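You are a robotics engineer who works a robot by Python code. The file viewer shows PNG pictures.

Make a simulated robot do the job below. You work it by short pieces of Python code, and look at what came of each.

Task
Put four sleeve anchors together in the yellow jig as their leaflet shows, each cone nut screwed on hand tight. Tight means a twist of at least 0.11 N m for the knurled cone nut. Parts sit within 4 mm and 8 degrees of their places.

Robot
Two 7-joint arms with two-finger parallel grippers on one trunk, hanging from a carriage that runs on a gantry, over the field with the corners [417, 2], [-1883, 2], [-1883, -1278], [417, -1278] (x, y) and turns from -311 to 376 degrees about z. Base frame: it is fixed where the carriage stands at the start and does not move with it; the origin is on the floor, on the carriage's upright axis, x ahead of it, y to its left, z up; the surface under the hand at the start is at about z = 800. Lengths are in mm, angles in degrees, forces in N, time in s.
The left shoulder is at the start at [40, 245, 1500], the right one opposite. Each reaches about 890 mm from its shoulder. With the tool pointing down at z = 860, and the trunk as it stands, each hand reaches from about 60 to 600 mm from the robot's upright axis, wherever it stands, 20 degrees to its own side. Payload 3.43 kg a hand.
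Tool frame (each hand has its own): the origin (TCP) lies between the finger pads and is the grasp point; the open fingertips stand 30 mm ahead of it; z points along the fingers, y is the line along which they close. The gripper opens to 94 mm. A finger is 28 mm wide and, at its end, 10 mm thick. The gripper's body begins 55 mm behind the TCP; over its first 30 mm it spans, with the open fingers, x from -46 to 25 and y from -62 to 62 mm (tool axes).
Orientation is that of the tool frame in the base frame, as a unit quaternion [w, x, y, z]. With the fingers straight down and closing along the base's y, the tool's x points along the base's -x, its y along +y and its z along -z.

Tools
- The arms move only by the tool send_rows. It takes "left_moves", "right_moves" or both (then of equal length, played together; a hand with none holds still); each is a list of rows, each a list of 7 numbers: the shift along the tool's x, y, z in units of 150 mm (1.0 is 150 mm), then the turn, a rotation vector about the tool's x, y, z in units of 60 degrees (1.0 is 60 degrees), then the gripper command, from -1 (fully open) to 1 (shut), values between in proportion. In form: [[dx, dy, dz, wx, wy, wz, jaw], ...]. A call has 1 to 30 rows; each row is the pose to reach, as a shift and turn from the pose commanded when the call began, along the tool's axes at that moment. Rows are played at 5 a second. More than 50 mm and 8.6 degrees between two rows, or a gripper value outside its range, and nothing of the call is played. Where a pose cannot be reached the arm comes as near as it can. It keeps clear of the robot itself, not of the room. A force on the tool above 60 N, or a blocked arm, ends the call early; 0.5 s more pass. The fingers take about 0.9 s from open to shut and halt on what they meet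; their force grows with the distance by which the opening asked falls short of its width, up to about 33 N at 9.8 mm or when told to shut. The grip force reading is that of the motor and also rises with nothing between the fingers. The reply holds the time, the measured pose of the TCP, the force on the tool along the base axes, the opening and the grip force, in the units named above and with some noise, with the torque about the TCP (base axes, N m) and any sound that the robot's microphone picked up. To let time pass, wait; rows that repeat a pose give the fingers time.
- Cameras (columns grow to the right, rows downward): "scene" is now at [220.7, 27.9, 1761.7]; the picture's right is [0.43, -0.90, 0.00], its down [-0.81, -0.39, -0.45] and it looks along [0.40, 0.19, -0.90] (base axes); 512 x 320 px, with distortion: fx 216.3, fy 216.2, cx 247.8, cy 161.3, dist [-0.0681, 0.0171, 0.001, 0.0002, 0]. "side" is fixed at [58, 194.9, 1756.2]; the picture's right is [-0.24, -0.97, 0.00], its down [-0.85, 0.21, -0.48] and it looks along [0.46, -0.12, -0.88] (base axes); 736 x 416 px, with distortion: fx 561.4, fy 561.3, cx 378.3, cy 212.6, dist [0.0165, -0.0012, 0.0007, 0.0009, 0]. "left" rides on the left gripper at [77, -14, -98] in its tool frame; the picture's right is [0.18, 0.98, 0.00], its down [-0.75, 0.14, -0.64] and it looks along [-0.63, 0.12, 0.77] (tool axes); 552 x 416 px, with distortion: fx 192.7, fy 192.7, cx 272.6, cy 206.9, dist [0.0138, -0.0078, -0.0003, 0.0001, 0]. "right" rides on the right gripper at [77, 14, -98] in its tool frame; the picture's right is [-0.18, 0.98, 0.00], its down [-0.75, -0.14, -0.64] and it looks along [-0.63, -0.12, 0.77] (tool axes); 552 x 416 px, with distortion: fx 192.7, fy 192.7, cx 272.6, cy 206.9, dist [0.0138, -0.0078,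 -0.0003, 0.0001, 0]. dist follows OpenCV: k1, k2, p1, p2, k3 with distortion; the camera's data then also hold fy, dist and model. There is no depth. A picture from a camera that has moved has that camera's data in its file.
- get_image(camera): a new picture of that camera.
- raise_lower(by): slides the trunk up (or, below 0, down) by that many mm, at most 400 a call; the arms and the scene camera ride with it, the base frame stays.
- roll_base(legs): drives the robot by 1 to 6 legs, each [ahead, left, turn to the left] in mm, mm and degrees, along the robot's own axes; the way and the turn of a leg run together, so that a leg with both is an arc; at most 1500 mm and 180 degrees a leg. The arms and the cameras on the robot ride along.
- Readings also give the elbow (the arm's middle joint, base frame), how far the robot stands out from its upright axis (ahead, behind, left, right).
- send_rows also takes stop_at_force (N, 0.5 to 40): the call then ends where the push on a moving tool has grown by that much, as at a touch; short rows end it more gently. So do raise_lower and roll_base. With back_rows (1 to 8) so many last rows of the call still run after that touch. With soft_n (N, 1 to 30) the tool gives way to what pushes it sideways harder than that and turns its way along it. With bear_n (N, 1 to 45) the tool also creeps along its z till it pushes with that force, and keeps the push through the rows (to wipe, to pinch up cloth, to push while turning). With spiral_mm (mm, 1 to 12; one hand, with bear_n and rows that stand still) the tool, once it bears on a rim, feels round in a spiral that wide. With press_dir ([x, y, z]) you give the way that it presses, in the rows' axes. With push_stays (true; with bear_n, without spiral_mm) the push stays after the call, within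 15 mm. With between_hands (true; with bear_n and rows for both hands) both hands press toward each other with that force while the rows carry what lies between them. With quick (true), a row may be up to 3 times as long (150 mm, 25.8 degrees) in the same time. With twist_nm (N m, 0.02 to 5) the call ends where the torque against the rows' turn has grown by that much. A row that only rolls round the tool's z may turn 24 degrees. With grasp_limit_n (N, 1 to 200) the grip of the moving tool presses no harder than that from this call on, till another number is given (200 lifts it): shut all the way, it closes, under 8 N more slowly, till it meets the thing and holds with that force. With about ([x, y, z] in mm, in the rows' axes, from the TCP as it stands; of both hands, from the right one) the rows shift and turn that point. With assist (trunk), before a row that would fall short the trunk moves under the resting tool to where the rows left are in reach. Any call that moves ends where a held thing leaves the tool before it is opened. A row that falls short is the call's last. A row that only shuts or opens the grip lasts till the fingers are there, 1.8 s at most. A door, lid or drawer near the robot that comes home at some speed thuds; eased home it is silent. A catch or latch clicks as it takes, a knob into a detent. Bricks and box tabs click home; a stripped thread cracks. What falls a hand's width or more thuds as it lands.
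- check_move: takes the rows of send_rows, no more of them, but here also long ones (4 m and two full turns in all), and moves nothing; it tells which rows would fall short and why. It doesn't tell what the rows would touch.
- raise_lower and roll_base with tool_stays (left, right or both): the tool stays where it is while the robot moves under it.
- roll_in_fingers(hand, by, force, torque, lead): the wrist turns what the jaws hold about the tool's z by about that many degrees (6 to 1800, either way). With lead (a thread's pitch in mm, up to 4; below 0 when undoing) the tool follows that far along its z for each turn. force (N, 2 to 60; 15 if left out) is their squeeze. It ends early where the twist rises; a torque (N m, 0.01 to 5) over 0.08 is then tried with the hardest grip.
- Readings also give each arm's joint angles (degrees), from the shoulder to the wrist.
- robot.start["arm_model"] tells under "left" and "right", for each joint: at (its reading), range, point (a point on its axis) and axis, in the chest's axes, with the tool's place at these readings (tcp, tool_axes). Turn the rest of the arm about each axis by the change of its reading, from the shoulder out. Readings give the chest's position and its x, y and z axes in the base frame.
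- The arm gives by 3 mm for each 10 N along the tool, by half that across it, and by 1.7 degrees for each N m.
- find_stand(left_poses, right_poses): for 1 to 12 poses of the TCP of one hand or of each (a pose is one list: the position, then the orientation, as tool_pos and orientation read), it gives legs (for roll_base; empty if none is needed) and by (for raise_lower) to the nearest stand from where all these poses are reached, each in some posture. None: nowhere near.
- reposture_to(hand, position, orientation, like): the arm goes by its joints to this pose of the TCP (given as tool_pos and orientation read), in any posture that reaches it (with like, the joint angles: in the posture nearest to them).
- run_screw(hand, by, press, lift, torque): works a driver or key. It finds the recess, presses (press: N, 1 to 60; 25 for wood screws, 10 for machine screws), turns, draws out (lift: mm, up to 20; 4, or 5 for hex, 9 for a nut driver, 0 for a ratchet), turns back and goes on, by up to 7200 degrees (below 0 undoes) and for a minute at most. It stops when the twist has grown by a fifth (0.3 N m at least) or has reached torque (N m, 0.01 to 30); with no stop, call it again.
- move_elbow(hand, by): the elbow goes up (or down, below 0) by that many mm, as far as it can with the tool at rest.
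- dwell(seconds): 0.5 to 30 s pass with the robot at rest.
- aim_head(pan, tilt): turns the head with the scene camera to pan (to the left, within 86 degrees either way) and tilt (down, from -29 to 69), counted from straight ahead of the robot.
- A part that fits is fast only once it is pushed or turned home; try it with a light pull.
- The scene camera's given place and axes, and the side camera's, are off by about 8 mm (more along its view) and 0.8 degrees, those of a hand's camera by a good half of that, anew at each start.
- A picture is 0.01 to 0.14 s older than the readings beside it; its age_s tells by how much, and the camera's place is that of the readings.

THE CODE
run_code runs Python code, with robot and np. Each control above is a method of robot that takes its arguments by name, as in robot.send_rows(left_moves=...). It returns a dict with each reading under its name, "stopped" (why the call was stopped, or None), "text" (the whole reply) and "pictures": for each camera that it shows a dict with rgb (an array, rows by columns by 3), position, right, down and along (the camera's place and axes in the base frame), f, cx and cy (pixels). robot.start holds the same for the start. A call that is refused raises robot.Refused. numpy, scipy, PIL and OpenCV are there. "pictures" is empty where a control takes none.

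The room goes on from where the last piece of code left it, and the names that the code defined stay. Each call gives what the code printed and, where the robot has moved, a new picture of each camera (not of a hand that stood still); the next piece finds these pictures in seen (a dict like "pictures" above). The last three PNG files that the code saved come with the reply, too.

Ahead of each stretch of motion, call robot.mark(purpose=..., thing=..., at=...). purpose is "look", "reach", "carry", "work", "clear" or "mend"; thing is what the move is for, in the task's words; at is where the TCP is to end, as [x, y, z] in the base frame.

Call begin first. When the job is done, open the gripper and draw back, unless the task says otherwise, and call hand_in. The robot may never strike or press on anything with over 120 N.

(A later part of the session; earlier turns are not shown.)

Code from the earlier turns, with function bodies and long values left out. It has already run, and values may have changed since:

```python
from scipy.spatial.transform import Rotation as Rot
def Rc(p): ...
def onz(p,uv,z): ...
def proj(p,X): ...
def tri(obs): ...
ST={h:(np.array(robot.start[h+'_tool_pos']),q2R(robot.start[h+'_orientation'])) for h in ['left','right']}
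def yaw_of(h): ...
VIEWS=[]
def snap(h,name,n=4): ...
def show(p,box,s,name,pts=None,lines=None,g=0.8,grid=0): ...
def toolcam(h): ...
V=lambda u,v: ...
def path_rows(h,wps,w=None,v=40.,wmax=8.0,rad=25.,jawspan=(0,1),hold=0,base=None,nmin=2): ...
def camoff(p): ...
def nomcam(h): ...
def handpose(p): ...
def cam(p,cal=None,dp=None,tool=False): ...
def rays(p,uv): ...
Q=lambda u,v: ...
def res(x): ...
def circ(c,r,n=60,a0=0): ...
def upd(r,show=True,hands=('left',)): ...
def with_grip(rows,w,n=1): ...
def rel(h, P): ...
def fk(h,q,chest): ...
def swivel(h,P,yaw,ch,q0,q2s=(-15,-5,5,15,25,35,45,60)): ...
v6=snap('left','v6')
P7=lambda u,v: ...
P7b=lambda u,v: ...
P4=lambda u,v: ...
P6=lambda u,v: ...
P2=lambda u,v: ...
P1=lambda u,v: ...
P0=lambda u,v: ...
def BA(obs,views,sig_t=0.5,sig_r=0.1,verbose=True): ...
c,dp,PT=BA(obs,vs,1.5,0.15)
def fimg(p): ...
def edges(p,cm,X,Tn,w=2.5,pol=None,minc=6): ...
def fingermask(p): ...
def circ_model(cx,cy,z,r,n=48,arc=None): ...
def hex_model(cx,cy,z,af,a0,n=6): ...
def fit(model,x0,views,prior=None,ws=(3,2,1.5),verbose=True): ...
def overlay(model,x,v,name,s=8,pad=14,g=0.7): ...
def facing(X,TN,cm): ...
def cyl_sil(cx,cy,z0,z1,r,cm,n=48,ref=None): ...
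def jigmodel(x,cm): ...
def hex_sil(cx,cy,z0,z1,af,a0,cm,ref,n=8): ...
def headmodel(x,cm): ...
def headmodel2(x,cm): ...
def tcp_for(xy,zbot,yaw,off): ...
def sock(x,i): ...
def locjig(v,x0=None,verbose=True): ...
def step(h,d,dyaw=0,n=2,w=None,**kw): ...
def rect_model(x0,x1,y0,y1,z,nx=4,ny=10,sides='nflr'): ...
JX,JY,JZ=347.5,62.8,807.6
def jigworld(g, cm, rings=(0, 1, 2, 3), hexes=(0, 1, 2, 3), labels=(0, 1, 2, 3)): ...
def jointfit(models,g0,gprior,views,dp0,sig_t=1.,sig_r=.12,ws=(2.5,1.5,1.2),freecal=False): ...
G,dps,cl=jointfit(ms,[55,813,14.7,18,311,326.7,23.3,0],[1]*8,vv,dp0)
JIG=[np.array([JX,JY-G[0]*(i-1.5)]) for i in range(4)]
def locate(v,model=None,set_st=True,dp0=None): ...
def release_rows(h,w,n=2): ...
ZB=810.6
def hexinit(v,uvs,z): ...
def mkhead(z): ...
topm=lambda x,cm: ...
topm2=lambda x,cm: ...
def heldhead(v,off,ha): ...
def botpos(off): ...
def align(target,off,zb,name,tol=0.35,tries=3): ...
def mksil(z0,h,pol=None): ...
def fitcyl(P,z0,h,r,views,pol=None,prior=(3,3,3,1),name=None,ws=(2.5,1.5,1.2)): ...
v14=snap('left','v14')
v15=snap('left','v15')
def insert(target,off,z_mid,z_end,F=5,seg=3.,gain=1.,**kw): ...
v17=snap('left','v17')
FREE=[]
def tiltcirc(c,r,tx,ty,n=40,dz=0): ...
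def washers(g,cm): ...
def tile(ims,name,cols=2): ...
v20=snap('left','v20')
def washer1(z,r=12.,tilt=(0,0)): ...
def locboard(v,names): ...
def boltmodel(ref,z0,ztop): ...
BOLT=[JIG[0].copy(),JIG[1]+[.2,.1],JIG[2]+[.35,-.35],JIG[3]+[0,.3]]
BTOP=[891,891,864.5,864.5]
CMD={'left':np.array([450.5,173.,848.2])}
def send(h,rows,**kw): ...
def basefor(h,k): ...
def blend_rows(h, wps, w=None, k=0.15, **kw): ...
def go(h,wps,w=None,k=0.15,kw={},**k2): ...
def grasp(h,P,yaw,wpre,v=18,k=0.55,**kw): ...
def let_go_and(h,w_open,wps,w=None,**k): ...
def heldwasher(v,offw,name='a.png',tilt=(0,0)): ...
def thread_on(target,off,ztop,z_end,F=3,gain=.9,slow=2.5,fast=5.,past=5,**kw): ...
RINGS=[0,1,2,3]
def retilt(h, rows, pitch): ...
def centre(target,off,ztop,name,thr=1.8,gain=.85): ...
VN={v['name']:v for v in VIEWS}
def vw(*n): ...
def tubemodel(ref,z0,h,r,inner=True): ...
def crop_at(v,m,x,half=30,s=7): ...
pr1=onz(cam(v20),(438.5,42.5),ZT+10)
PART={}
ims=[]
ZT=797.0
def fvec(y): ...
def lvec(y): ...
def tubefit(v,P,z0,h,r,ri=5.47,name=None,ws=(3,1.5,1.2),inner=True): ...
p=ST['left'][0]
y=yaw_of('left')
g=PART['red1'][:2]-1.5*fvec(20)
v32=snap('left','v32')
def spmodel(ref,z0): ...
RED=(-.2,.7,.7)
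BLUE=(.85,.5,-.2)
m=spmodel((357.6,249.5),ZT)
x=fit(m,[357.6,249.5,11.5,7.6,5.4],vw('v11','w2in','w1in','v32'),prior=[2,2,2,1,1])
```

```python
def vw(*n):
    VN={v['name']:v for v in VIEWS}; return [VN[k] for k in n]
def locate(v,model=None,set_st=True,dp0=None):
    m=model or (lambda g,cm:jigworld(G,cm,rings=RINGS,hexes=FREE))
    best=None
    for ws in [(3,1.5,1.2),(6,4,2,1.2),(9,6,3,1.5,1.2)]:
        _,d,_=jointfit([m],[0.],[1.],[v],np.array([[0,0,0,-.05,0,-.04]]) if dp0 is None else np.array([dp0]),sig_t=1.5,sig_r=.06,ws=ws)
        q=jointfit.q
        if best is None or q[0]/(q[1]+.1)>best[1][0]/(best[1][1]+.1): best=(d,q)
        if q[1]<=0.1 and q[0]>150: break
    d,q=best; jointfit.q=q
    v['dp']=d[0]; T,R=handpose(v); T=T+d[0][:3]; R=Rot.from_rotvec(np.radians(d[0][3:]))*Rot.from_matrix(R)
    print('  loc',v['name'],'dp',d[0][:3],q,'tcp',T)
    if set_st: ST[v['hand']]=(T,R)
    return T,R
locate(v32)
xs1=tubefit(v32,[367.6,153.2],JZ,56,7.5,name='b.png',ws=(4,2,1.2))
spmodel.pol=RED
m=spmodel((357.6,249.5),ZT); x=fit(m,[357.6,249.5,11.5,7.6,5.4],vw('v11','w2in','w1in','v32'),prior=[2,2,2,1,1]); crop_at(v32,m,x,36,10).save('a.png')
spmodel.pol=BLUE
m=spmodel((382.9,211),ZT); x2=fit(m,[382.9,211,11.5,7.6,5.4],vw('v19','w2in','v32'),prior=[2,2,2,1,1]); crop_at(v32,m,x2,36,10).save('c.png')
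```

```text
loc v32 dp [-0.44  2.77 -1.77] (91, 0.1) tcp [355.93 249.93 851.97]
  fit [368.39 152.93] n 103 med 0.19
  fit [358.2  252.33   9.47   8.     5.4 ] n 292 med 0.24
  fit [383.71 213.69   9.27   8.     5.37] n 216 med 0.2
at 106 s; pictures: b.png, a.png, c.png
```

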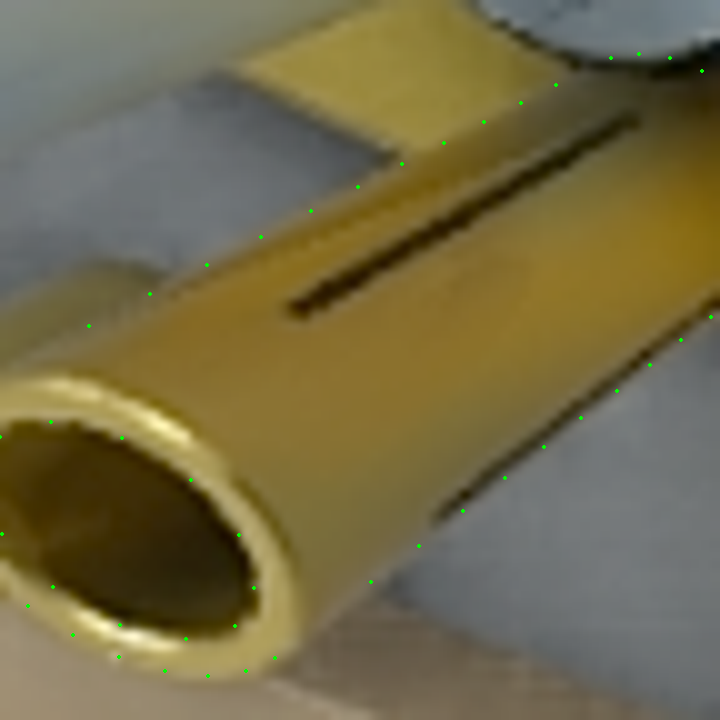

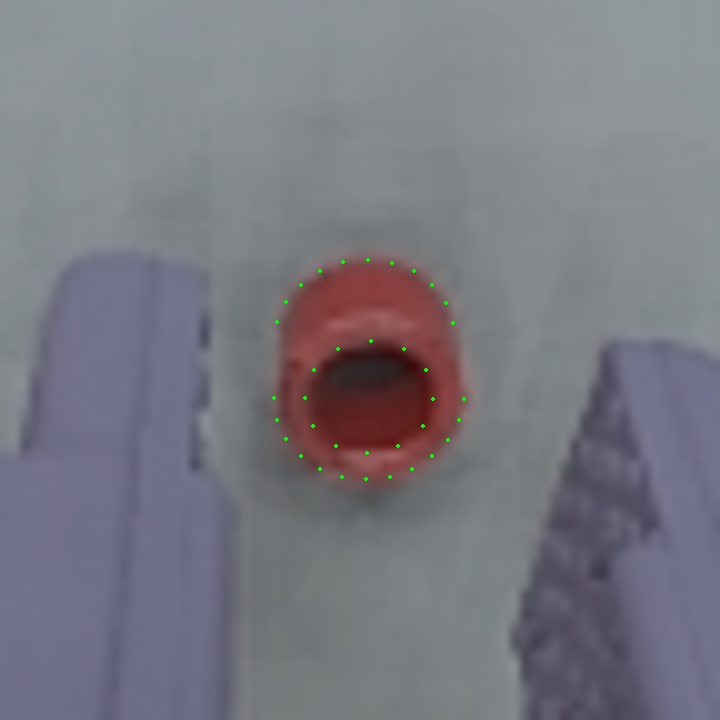

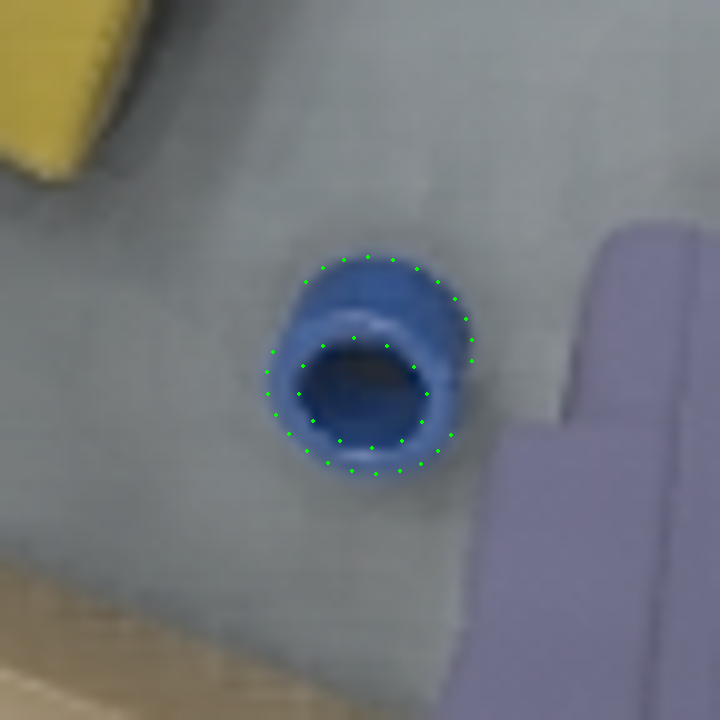

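```python
CMD['left']=ST['left'][0]+[0,-.4,.6]
g=x[:2]-1.5*fvec(20)-.2*lvec(20)
r=grasp('left',(g[0],g[1],832.3),20,26,v=15)
v33=snap('left','v33'); locate(v33,dp0=v32['dp'])
def spfit(v,P,z0,pol,name='a.png',h=9.8,ws=(2.5,1.5,1.2)):
    spmodel.pol=pol; b=spmodel(tuple(P[:2]),z0); m=lambda x,cm:b([x[0],x[1],h,8,5.4],cm)
    x=fit(m,list(P[:2]),[v],prior=[3,3],ws=ws)
    if name: crop_at(v,m,x,30,12).save(name)
    return x
xr=spfit(v33,x,ZT,RED); off=rel('left',(*xr,ZT)); print('in hand',off)
assert 12<r['left_opening']<17
robot.mark(purpose='carry',thing='red spacer',at=[346,144,853])
tgt=tcp_for(BOLT[0],897.5,21.5,off); p=ST['left'][0]
r=go('left',[(p[0]-1,p[1]-3,900,20),(349,190,946,21),(tgt[0],tgt[1]+4,946,21.5),tgt],rad=22,v=36)
v34=snap('left','v34'); locate(v34); b=botpos(off); print(b,BOLT[0]-b[:2],ST['left'][0]-CMD['left'])
xr=spfit(v34,b,b[2],RED,'b.png'); print(rel('left',(*xr,b[2])))
```

```text
t=107.7 left p=[358.42 249.27 833.5 ] (read-p [1.08 0.63 2.1 ]) yaw=20.3 tilt=[0.08 0.13] F=[0.1, -0.4, 0.1] T=[0.02, 0.03, 0.02] open=14.2 gf=32.9 elb=[237.7, 292.2, 1357.6] stop=None
  loc v33 dp [-0.28  3.63 -0.41] (78, 0.16) tcp [358.14 252.9  833.09]
  fit [357.72 252.84] n 29 med 0.16
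in hand [ 0.34  0.04 36.09]
t=109.7 left p=[348.65 141.78 934.89] (read-p [-0.65 -0.48  0.41]) yaw=21.0 tilt=[ 0.29 -0.07] F=[-0.3, -0.3, 0.3] T=[-0.02, 0.02, -0.01] open=14.2 gf=32.9 elb=[232.1, 324.8, 1405.6] stop=None
  loc v34 dp [-1.62  1.13  0.18] (268, 0.07) tcp [347.03 142.91 935.08]
[346.74 142.97 898.98] [0.96 1.85] [-0.85 -1.84  1.55]
  fit [346.73 142.88] n 25 med 0.13
[ 0.38 -0.04 36.09]
at 110 s; pictures: scene, left, side, a.png, b.png
```

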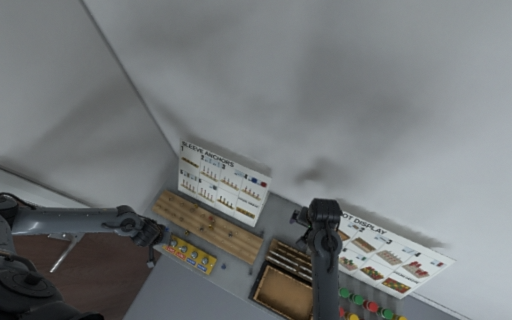

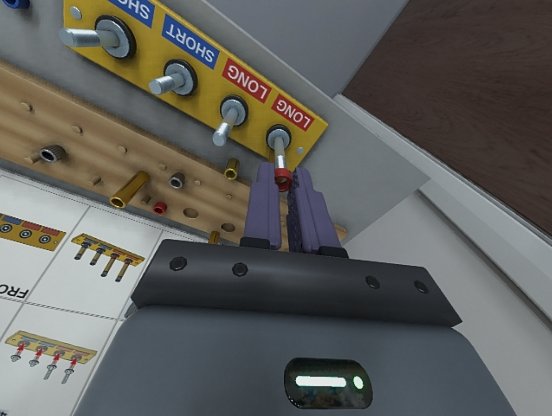

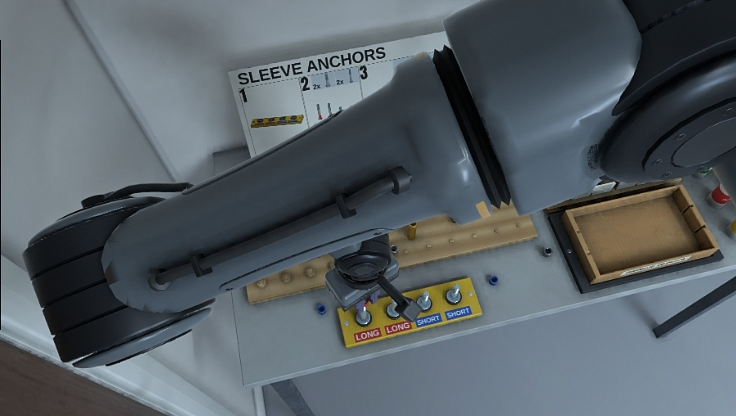

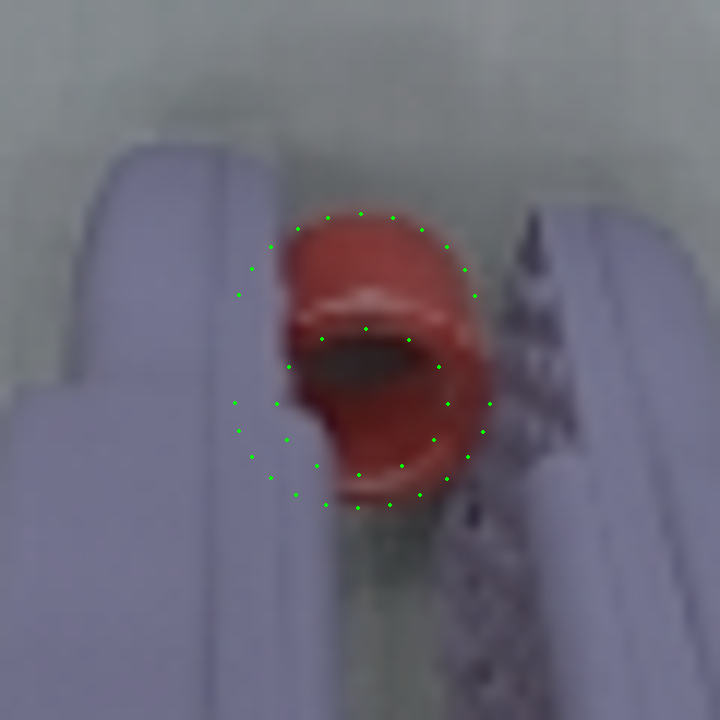

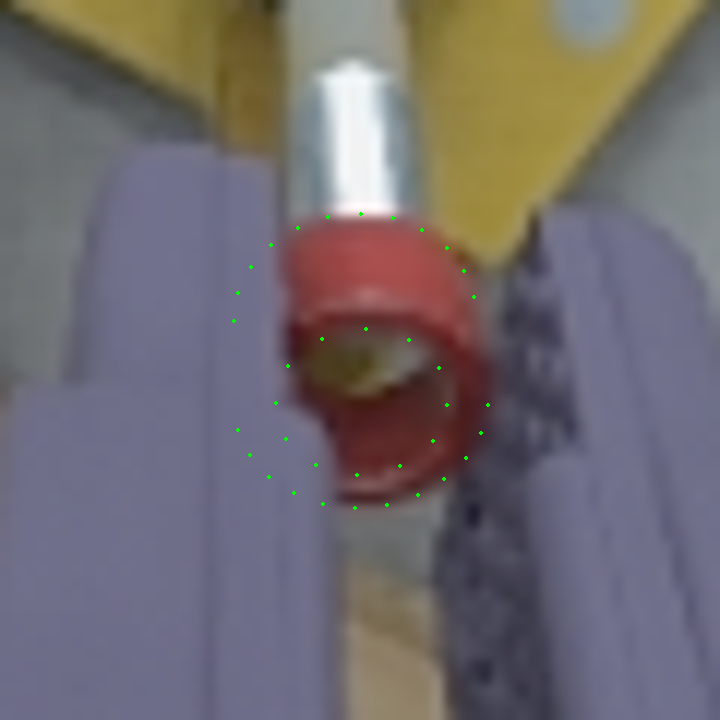

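```python
def refit_bolt(i,views,z0=None,name=None):
    m=boltmodel(JIG[i],z0 or BTOP[i]-24,BTOP[i]); x=fit(m,[*BOLT[i],BTOP[i]+.5,4.85],views,prior=[1,1,.7,.2],ws=(2,1.5,1.2),verbose=False)
    print('  bolt',i,x[:2]-JIG[i],x[2:])
    if name: overlay(m,x,views[-1],name,8)
    return x[:2]
for i in (1,2,3): BOLT[i]=refit_bolt(i,vw('v31','w1mid','v34','w2in') if i>1 else vw('v31','w1mid','v34','w1in'))
refit_bolt(0,vw('v32'),name='b.png')
off=np.array([.35,.25,36.1])
centre(BOLT[0],off,BTOP[0],'r1c',thr=2.2)
r=thread_on(BOLT[0],off,BTOP[0],819,gain=.9,F=3.5)
v=snap('left','r1in'); locate(v); print(botpos(off),BOLT[0]-botpos(off)[:2]); show(v,(215,125,355,265),7,'c.png',g=.7)
```

```text
bolt 1 [ 0.19 -0.1 ] [891.61   4.95]
  bolt 2 [0.2  0.21] [864.92   4.86]
  bolt 3 [0.29 0.55] [865.07   4.74]
  bolt 0 [ 0.57 -0.01] [891.53   4.98]
  err [1.04 1.66] gap 8.0
  corr [0.94 1.5 ] 18
t=113.7 left p=[349.07 142.04 855.74] (read-p [-0.27  1.36  0.96]) yaw=21.0 tilt=[ 0.23 -0.07] F=[0.0, -1.1, -0.4] T=[0.02, 0.0, 0.02] open=14.2 gf=32.6 elb=[230.6, 288.7, 1349.5] stop=None
  loc r1in dp [-0.73  1.89 -0.39] (213, 0.07) tcp [348.34 143.93 855.35]
[347.96 144.13 819.25] [-0.26  0.7 ]
at 114 s; pictures: scene, left, side, b.png, c.png
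```

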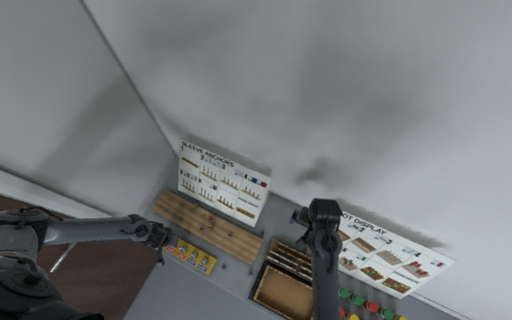

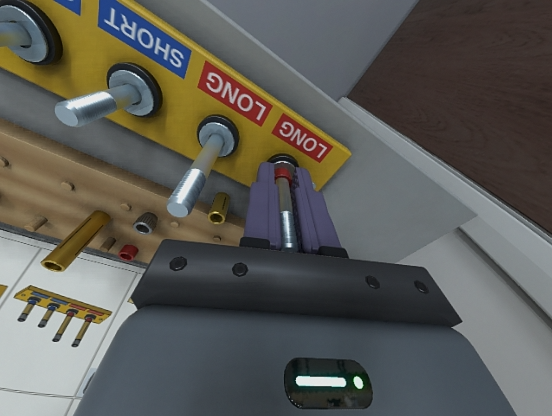

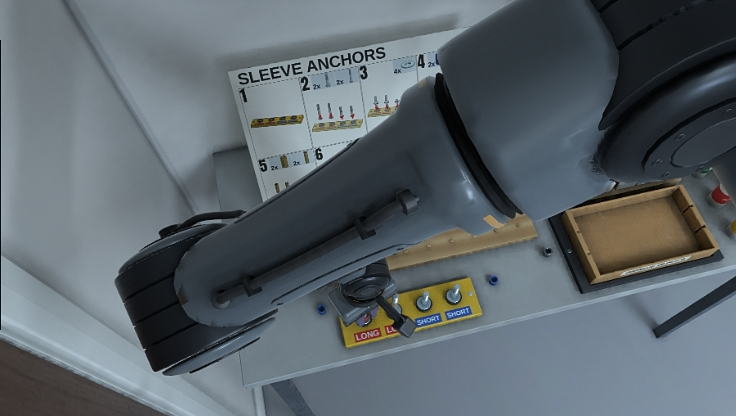

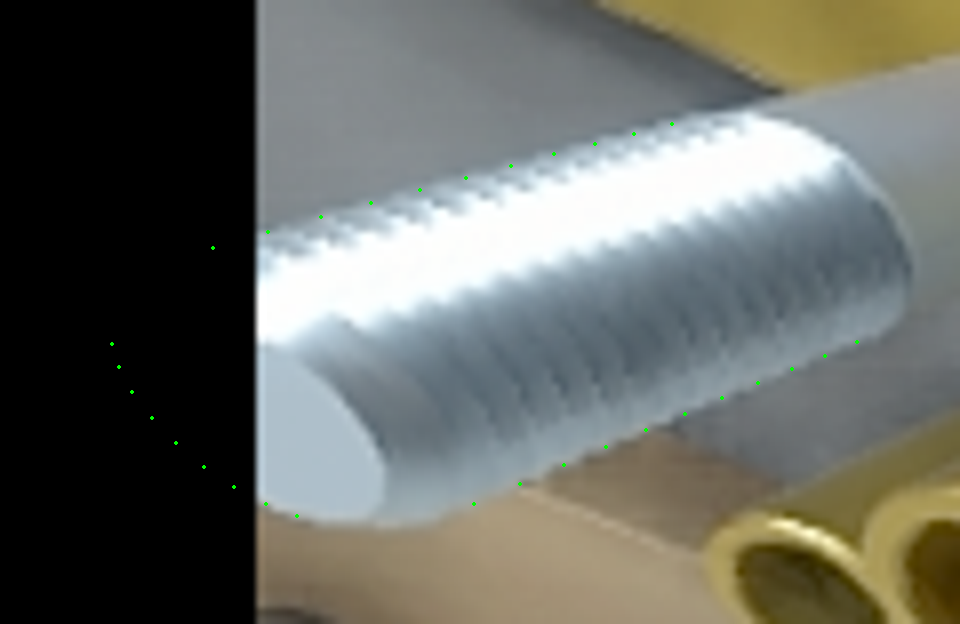

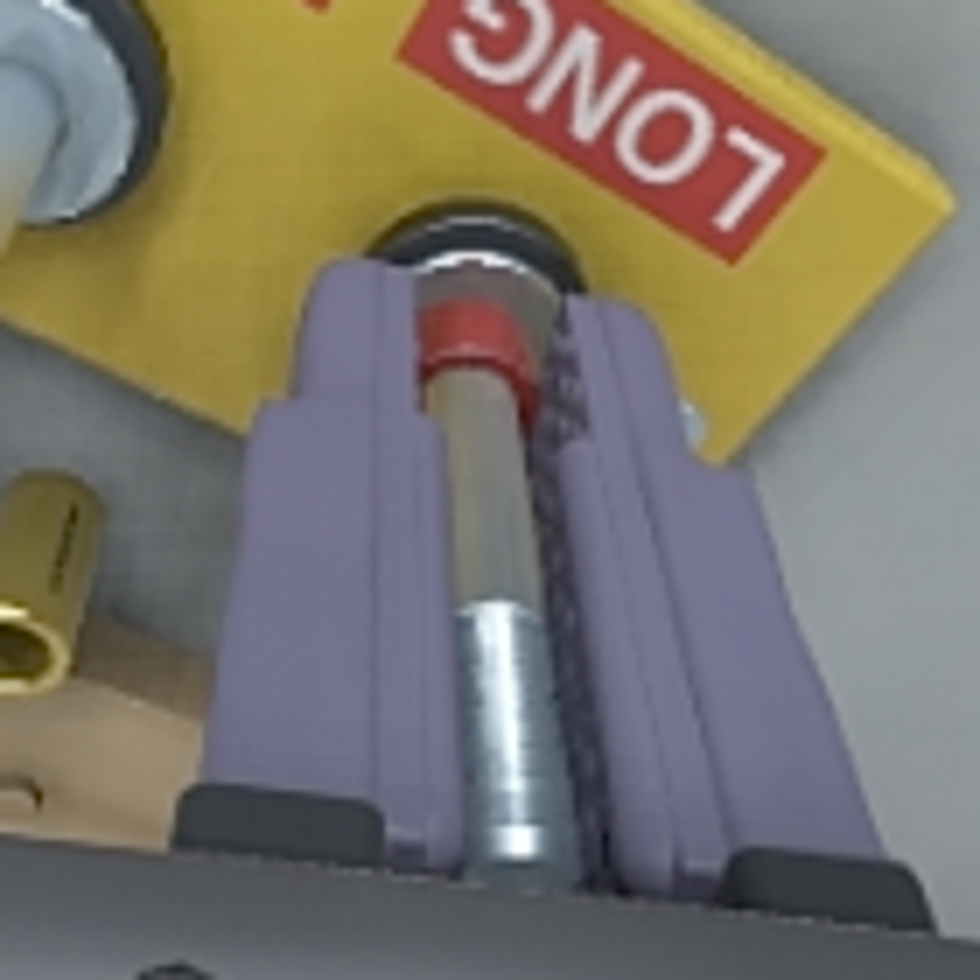

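```python
def try_locate(v):
    old=ST[v['hand']]; locate(v)
    if jointfit.q[0]<60 or jointfit.q[1]>0.2:
        v.pop('dp'); ST[v['hand']]=old; print('  (not located)')
def pick_spacer(name,P,z0,pol,yaw,uselocate=True,df=0.):
    v=snap('left',name+'h')
    if uselocate: try_locate(v)
    x=spfit(v,P,z0,pol,'a.png',ws=(5,2.5,1.2)); print('  e',ST['left'][0]-CMD['left'])
    assert np.linalg.norm(x-ST['left'][0][:2])<7
    g=x+df*fvec(yaw)-.2*lvec(yaw)
    r=grasp('left',(g[0],g[1],z0+35.3),yaw,26,v=15)
    v2_=snap('left',name+'g')
    if uselocate: try_locate(v2_)
    b=ST['left'][0]+ST['left'][1].apply([df,.2,ST['left'][0][2]-z0])
    xr=spfit(v2_,b,z0,pol,'b.png',ws=(3.5,2,1.2)); off=rel('left',(*xr,z0)); print('  in hand',off)
    assert 12<r['left_opening']<17
    return off
p=ST['left'][0]; y=yaw_of('left'); P=np.array([383.7,213.7])
robot.mark(purpose='reach',thing='blue spacer',at=[384,213,832])
r=let_go_and('left',26,[(p[0]-1.5,p[1],948,y),(378,203,935,20),(P[0],P[1],853,20)],28,rad=22,v=38)
off=pick_spacer('b1',P,ZT,BLUE,20)
```

```text
t=116.6 left p=[384.06 213.99 853.02] (read-p [ 1.14 -0.19  0.18]) yaw=20.1 tilt=[-0.2  -0.05] F=[-0.8, -0.3, 0.0] T=[0.03, 0.0, 0.02] open=27.5 gf=0.2 elb=[243.8, 296.3, 1357.9] stop=None
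  loc b1h dp [-0.    2.06 -0.64] (81, 0.15) tcp [384.05 216.05 852.38]
  fit [383.65 213.67] n 74 med 0.17
  e [ 0.32  2.14 -0.46]
t=118.4 left p=[382.5  211.09 832.73] (read-p [ 0.1  -0.29  0.17]) yaw=20.0 tilt=[0.27 0.13] F=[0.7, -0.2, -0.5] T=[0.0, 0.04, 0.02] open=14.3 gf=33.2 elb=[247.0, 280.3, 1344.0] stop=None
  loc b1g dp [-0.26  2.51 -1.27] (74, 0.12) tcp [382.24 213.6  831.47]
  fit [383.28 214.26] n 31 med 0.15
  in hand [-1.22  0.12 34.47]
at 118 s; pictures: scene, left, side, a.png, b.png
```

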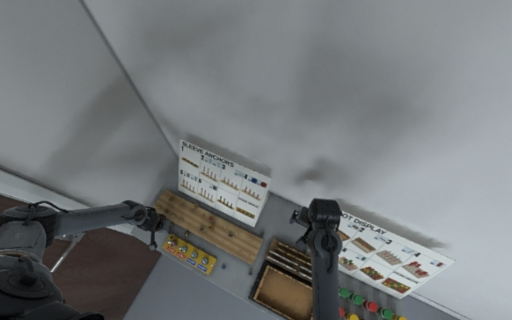

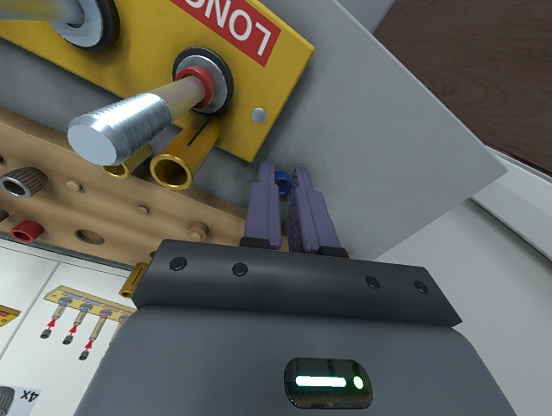

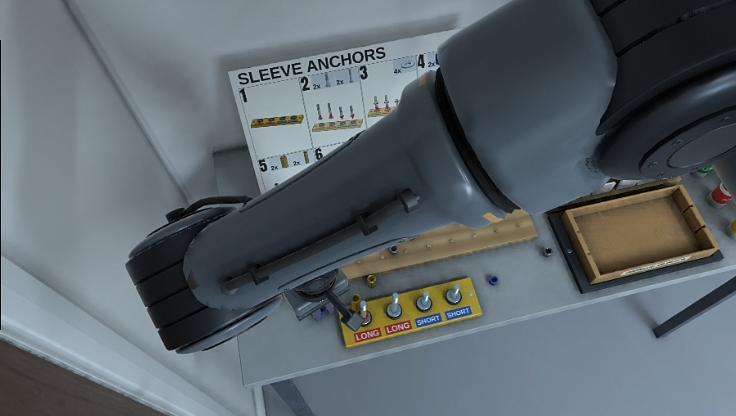

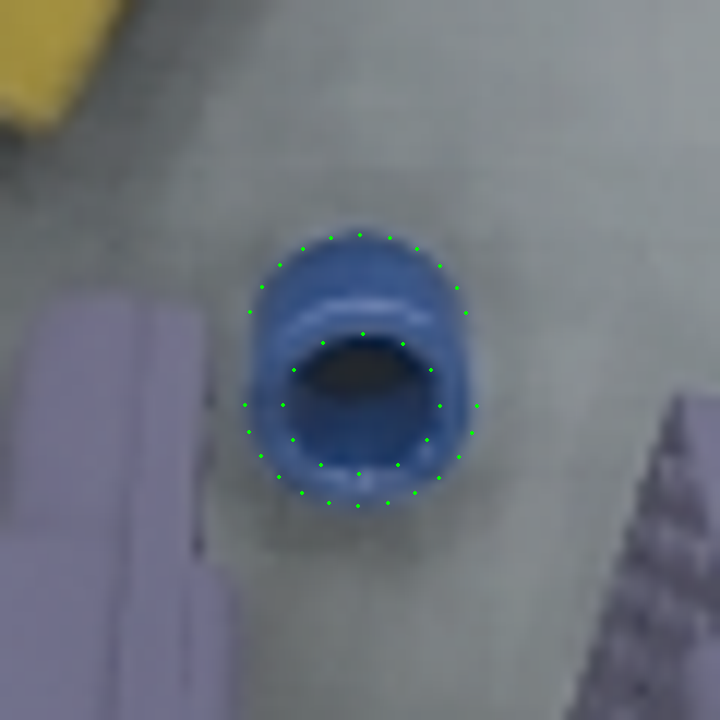

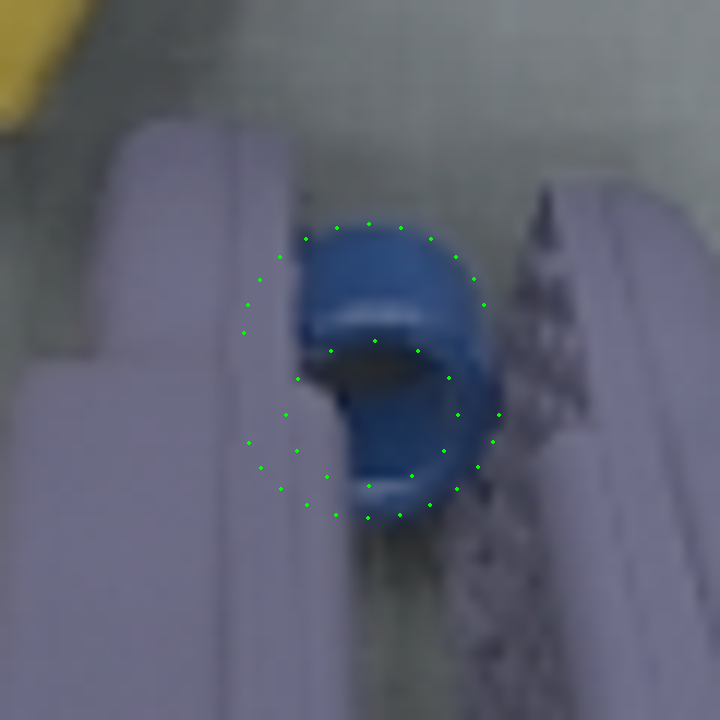

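```python
def put_on(i,off,z_end,name,thr=2.2,F=3.5,check=None):
    v=snap('left',name+'a'); locate(v); b=botpos(off); print('  e',ST['left'][0]-CMD['left'])
    assert jointfit.q[1]<0.15
    if check: check(v,b)
    centre(BOLT[i],off,BTOP[i],name+'c',thr=thr)
    r=thread_on(BOLT[i],off,BTOP[i],z_end,gain=.9,F=F)
    v=snap('left',name+'in'); locate(v); print('  end',botpos(off),BOLT[i]-botpos(off)[:2]); show(v,(215,125,355,265),7,'c.png',g=.7)
    return r
def spcheck(pol):
    def f(v,b):
        xr=spfit(v,b,b[2],pol,'b.png'); d=xr-b[:2]; print('  slip',d); assert np.linalg.norm(d)<1
    return f
off[1]=.2
robot.mark(purpose='carry',thing='blue spacer',at=[346,35,853])
tgt=tcp_for(BOLT[2],871.5,0,off); p=ST['left'][0]
r=go('left',[(p[0]+2,p[1],925,20),(378,140,942,12),(tgt[0]+2,tgt[1]+3,935,0),tgt],rad=24,v=38)
r=put_on(2,off,819,'b1',check=spcheck(BLUE))
swivel('left',np.array([518,52,846.]),0,np.array(r['chest position']),np.array(r['left_joint angles']),q2s=(20,35,45,55))
```

```text
t=120.9 left p=[345.87  32.32 907.4 ] (read-p [-0.27 -0.12  0.7 ]) yaw=0.6 tilt=[ 0.11 -0.13] F=[0.2, -0.4, 0.5] T=[-0.01, 0.01, 0.01] open=14.3 gf=33.0 elb=[240.8, 274.1, 1334.4] stop=None
  loc b1a dp [-1.44 -0.24 -0.33] (277, 0.08) tcp [344.43  32.08 907.06]
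  e [-2.2  -3.15  0.98]
  fit [345.74  32.05] n 33 med 0.14
  slip [ 0.01 -0.28]
  err [1.98 3.21] gap 8.1
t=121.6 left p=[348.48  36.9  903.06] (read-p [ 1.22 -0.   -0.66]) yaw=0.5 tilt=[ 0.02 -0.12] F=[0.1, 0.0, 0.7] T=[0.03, 0.02, 0.01] open=14.3 gf=33.0 elb=[243.3, 272.2, 1333.9] stop=None
  loc b1c0 dp [-0.43 -0.84 -0.47] (275, 0.07) tcp [348.05  36.06 902.6 ]
  err [-1.63 -0.71] gap 3.6
  corr [-1.47 -0.64] 13
t=124.8 left p=[346.72  36.1  852.14] (read-p [ 1.68 -0.4   1.76]) yaw=0.5 tilt=[-0.   -0.03] F=[-1.4, -0.4, 1.3] T=[-0.03, 0.04, 0.03] open=14.3 gf=33.2 elb=[246.0, 252.0, 1309.1] stop=None
  loc b1in dp [-0.05 -0.58 -0.42] (251, 0.07) tcp [346.67  35.52 851.72]
  end [347.91  35.7  817.25] [-0.21 -0.16]
    [ -2.  20. -16.  70. -36. -57.  49.] elbow [ 236.  124. 1231.]
    [ 16.  35. -55.  68. -44. -38.  86.] elbow [ 314.  190. 1278.]
at 125 s; pictures: scene, left, side, b.png, c.png
```

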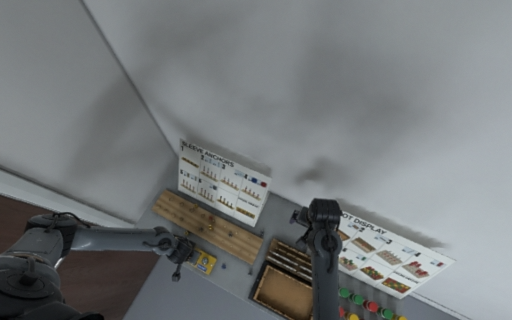

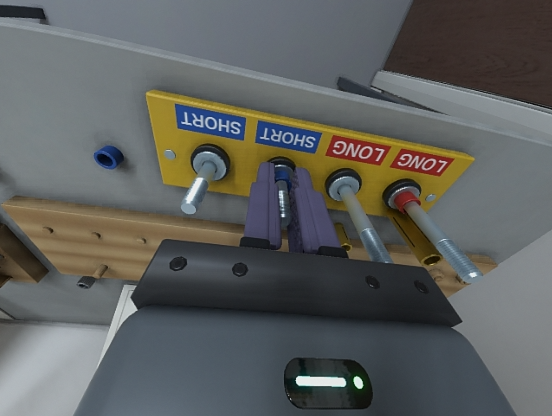

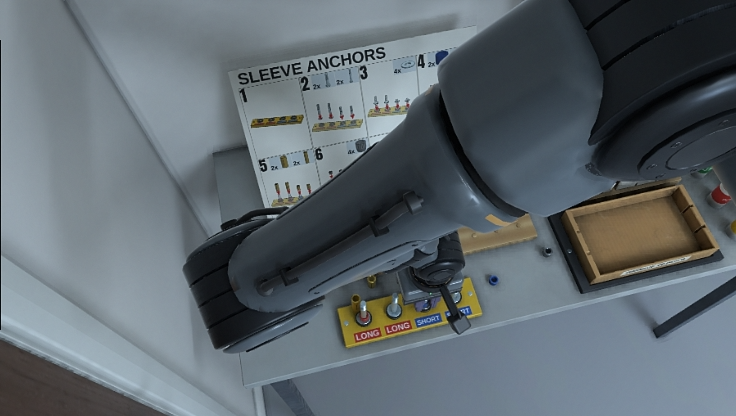

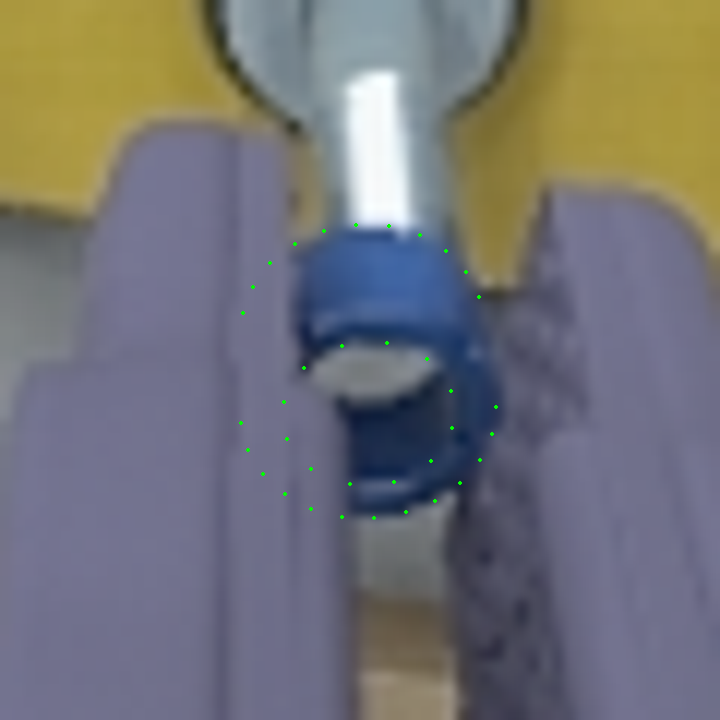

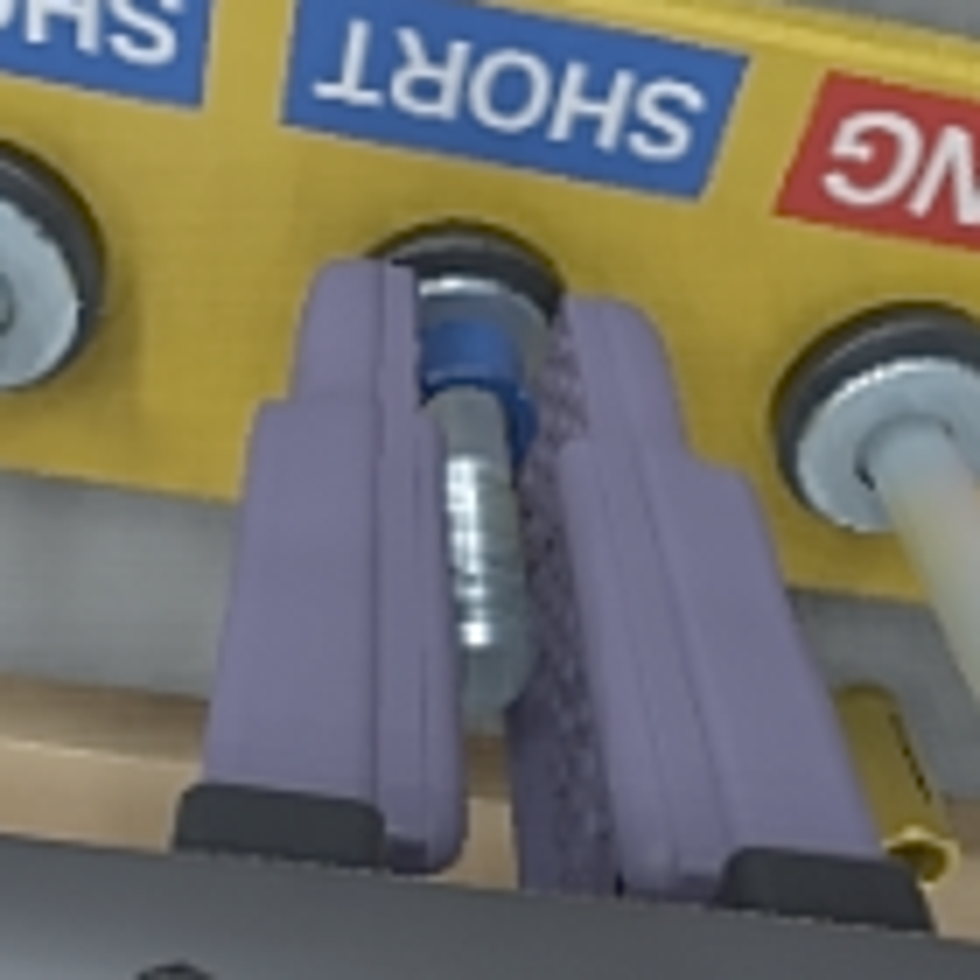

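```python
centre.__defaults__=(1.8,.7)
p=ST['left'][0]; y=yaw_of('left'); P=np.array([362.6,-101.9])
robot.mark(purpose='reach',thing='blue spacer',at=[363,-102,832])
r=let_go_and('left',26,[(p[0],p[1],922,y),(360,-85,915,0),(P[0],P[1],853,0)],28,rad=22,v=38)
off=pick_spacer('b2',P,ZT,BLUE,0); off[1]=.2
robot.mark(purpose='carry',thing='blue spacer',at=[346,-19,853])
tgt=tcp_for(BOLT[3],871.5,0,off); p=ST['left'][0]
r=go('left',[(p[0]-2,p[1]+4,905,0),(tgt[0]+2,tgt[1]-22,922,0),(tgt[0],tgt[1]-2,916,0),tgt],rad=24,v=34)
r=put_on(3,off,819,'b2',check=spcheck(BLUE))
```

```text
t=127.5 left p=[ 363.65 -102.7   852.57] (read-p [-0.45 -0.1   1.43]) yaw=-0.2 tilt=[ 0.02 -0.12] F=[0.4, 0.1, -0.7] T=[0.03, -0.01, -0.01] open=27.6 gf=0.0 elb=[276.6, 169.2, 1255.7] stop=None
  loc b2h dp [-0.91 -2.49 -1.25] (207, 0.1) tcp [ 362.75 -105.19  851.32]
  fit [ 362.31 -102.59] n 73 med 0.09
  e [ 0.19 -3.4  -1.82]
t=129.1 left p=[ 362.16 -102.17  834.2 ] (read-p [0.64 0.17 1.1 ]) yaw=0.3 tilt=[ 0.04 -0.14] F=[0.1, -0.8, -0.7] T=[0.01, 0.01, 0.0] open=14.6 gf=32.8 elb=[275.6, 157.9, 1248.8] stop=None
  loc b2g dp [-0.27 -1.37 -1.9 ] (190, 0.1) tcp [ 361.89 -103.53  832.31]
  fit [ 361.77 -103.74] n 34 med 0.14
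  in hand [ 0.21 -0.19 35.31]
t=131.0 left p=[348.71 -17.06 906.7 ] (read-p [-0.21  0.46  1.7 ]) yaw=-0.1 tilt=[ 0.01 -0.22] F=[-0.2, -0.1, 0.2] T=[0.06, -0.04, -0.02] open=14.5 gf=33.3 elb=[253.2, 248.5, 1307.4] stop=None
  loc b2a dp [-0.72 -1.51 -0.05] (273, 0.07) tcp [347.99 -18.57 906.64]
  e [-0.04  0.47 -0.25]
  fit [347.87 -19.  ] n 29 med 0.18
  slip [-0.04 -0.61]
  err [-0.13 -0.69] gap 6.8
  corr [-0.11 -0.62] 13
t=133.8 left p=[347.56 -18.19 856.12] (read-p [ 0.84 -0.61  0.78]) yaw=-0.2 tilt=[-0.01 -0.24] F=[0.0, -0.8, -0.4] T=[0.01, -0.01, 0.03] open=14.5 gf=32.8 elb=[250.8, 228.9, 1288.5] stop=None
  loc b2in dp [-0.21 -0.87 -1.19] (248, 0.08) tcp [347.35 -19.05 854.93]
  end [347.29 -18.91 819.62] [ 0.5  -0.17]
at 134 s; pictures: scene, left, side, a.png, b.png, c.png
```

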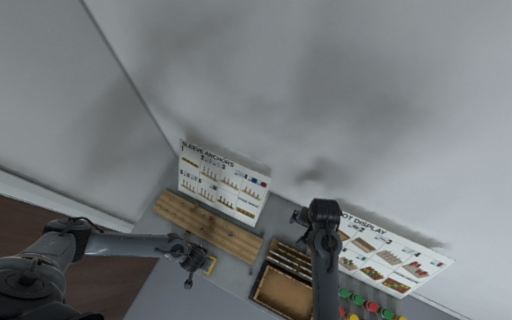

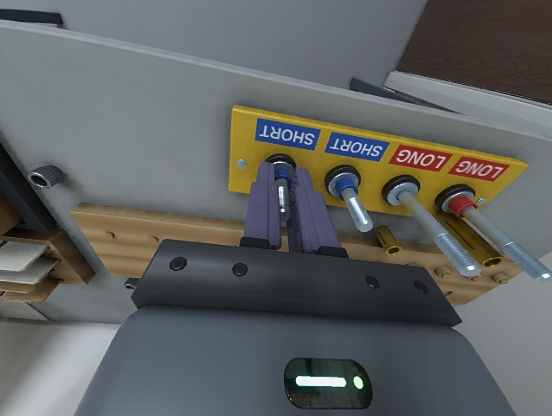

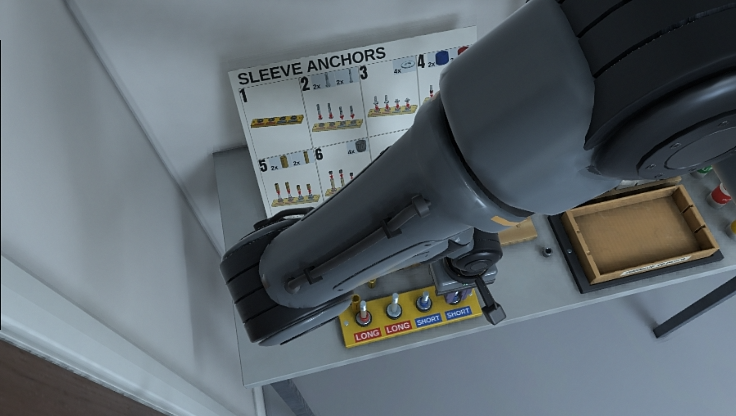

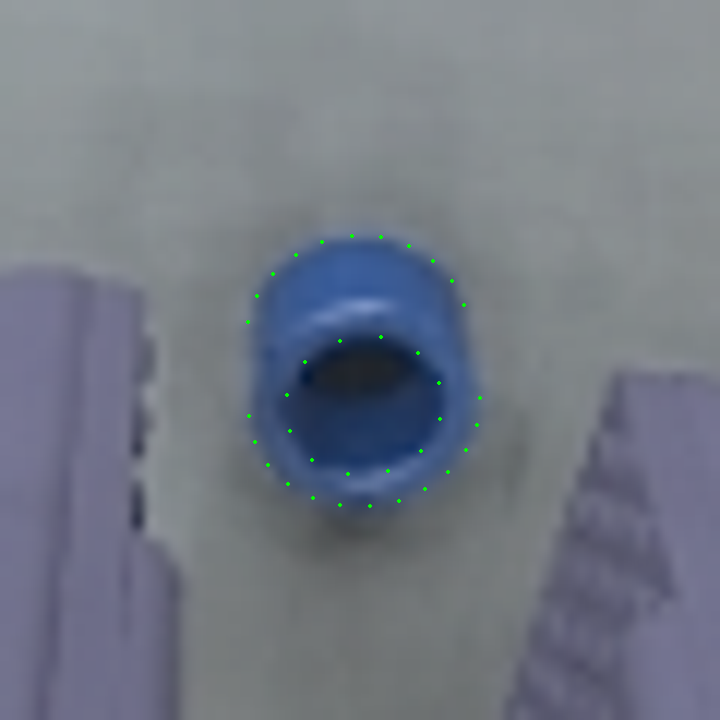

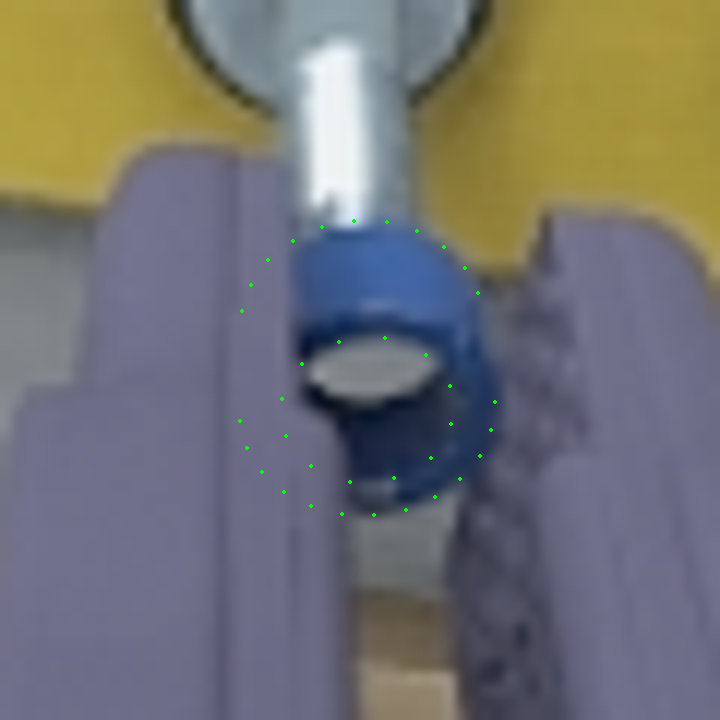

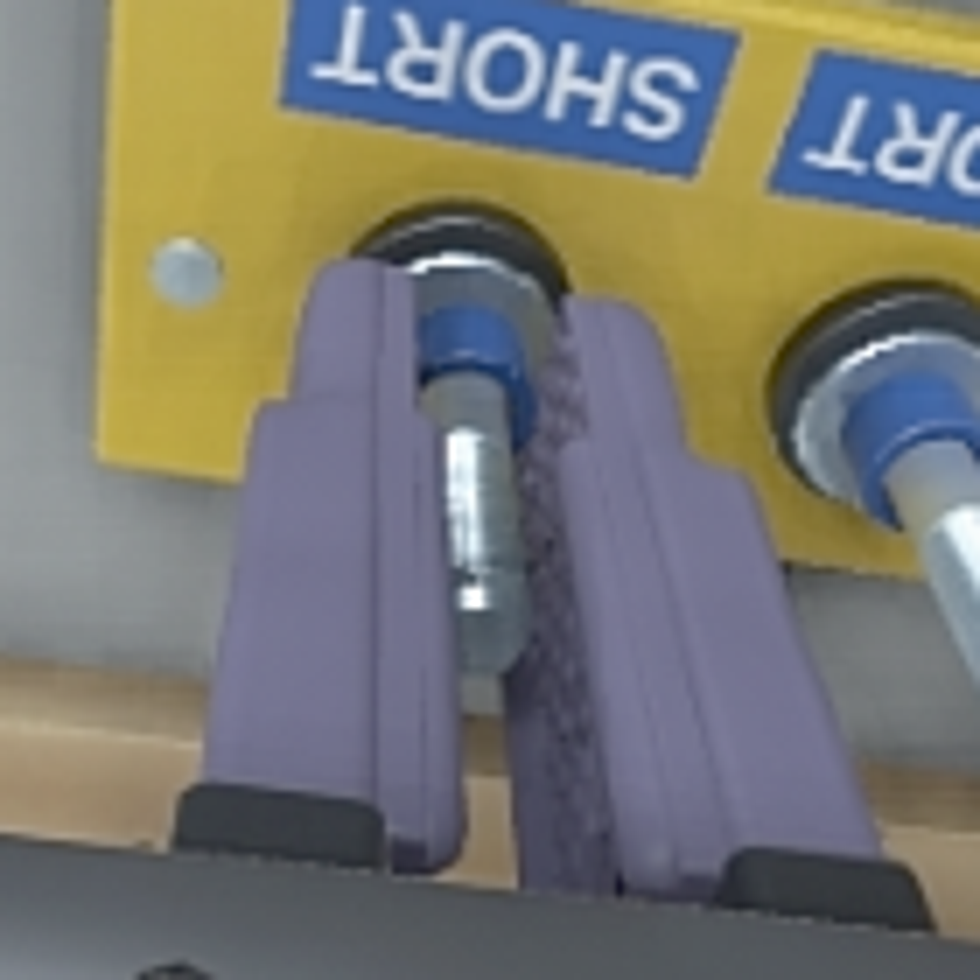

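```python
pg,e=tri([(cam(v6),P6(903,378)[1]),(cam(v14),(218,129)),(cam(v17),(90.5,107.5))]); print(pg,e)
spmodel.pol=RED; m=spmodel((518,52),ZB); xr2=fit(m,[518,52,10,8,5.4],vw('v6','v14','v15','v17'),prior=[2,2,1,.3,.3])
d=pg[:2]-xr2[:2]; print(d,np.linalg.norm(d),np.degrees(np.arctan2(-d[1],-d[0])))
tile([show(v,(int(u[0])-35,int(u[1])-35,int(u[0])+35,int(u[1])+35),8,None,pts=proj(cam(v),circ(pg,4,16))) for v in (v14,v17,v6,v15) for u in [proj(cam(v),pg)[0]]],'a.png')
p=ST['left'][0]; y=yaw_of('left')
wp=[(p[0],p[1],925,y),(500,45,925,62),(518,52,866,70)]
print(robot.check_move(left_moves=blend_rows('left',wp,28,rad=22,v=38))['text'])
```

```text
[512.42  31.9  823.37] [0.9, 0.9, 0.2]
  fit [518.92  51.55  11.34   7.5    5.37] n 255 med 0.19
[ -6.49 -19.64] 20.68953353924387 71.70428233621325
every row is in reach
at 134 s; pictures: scene, side, a.png
```

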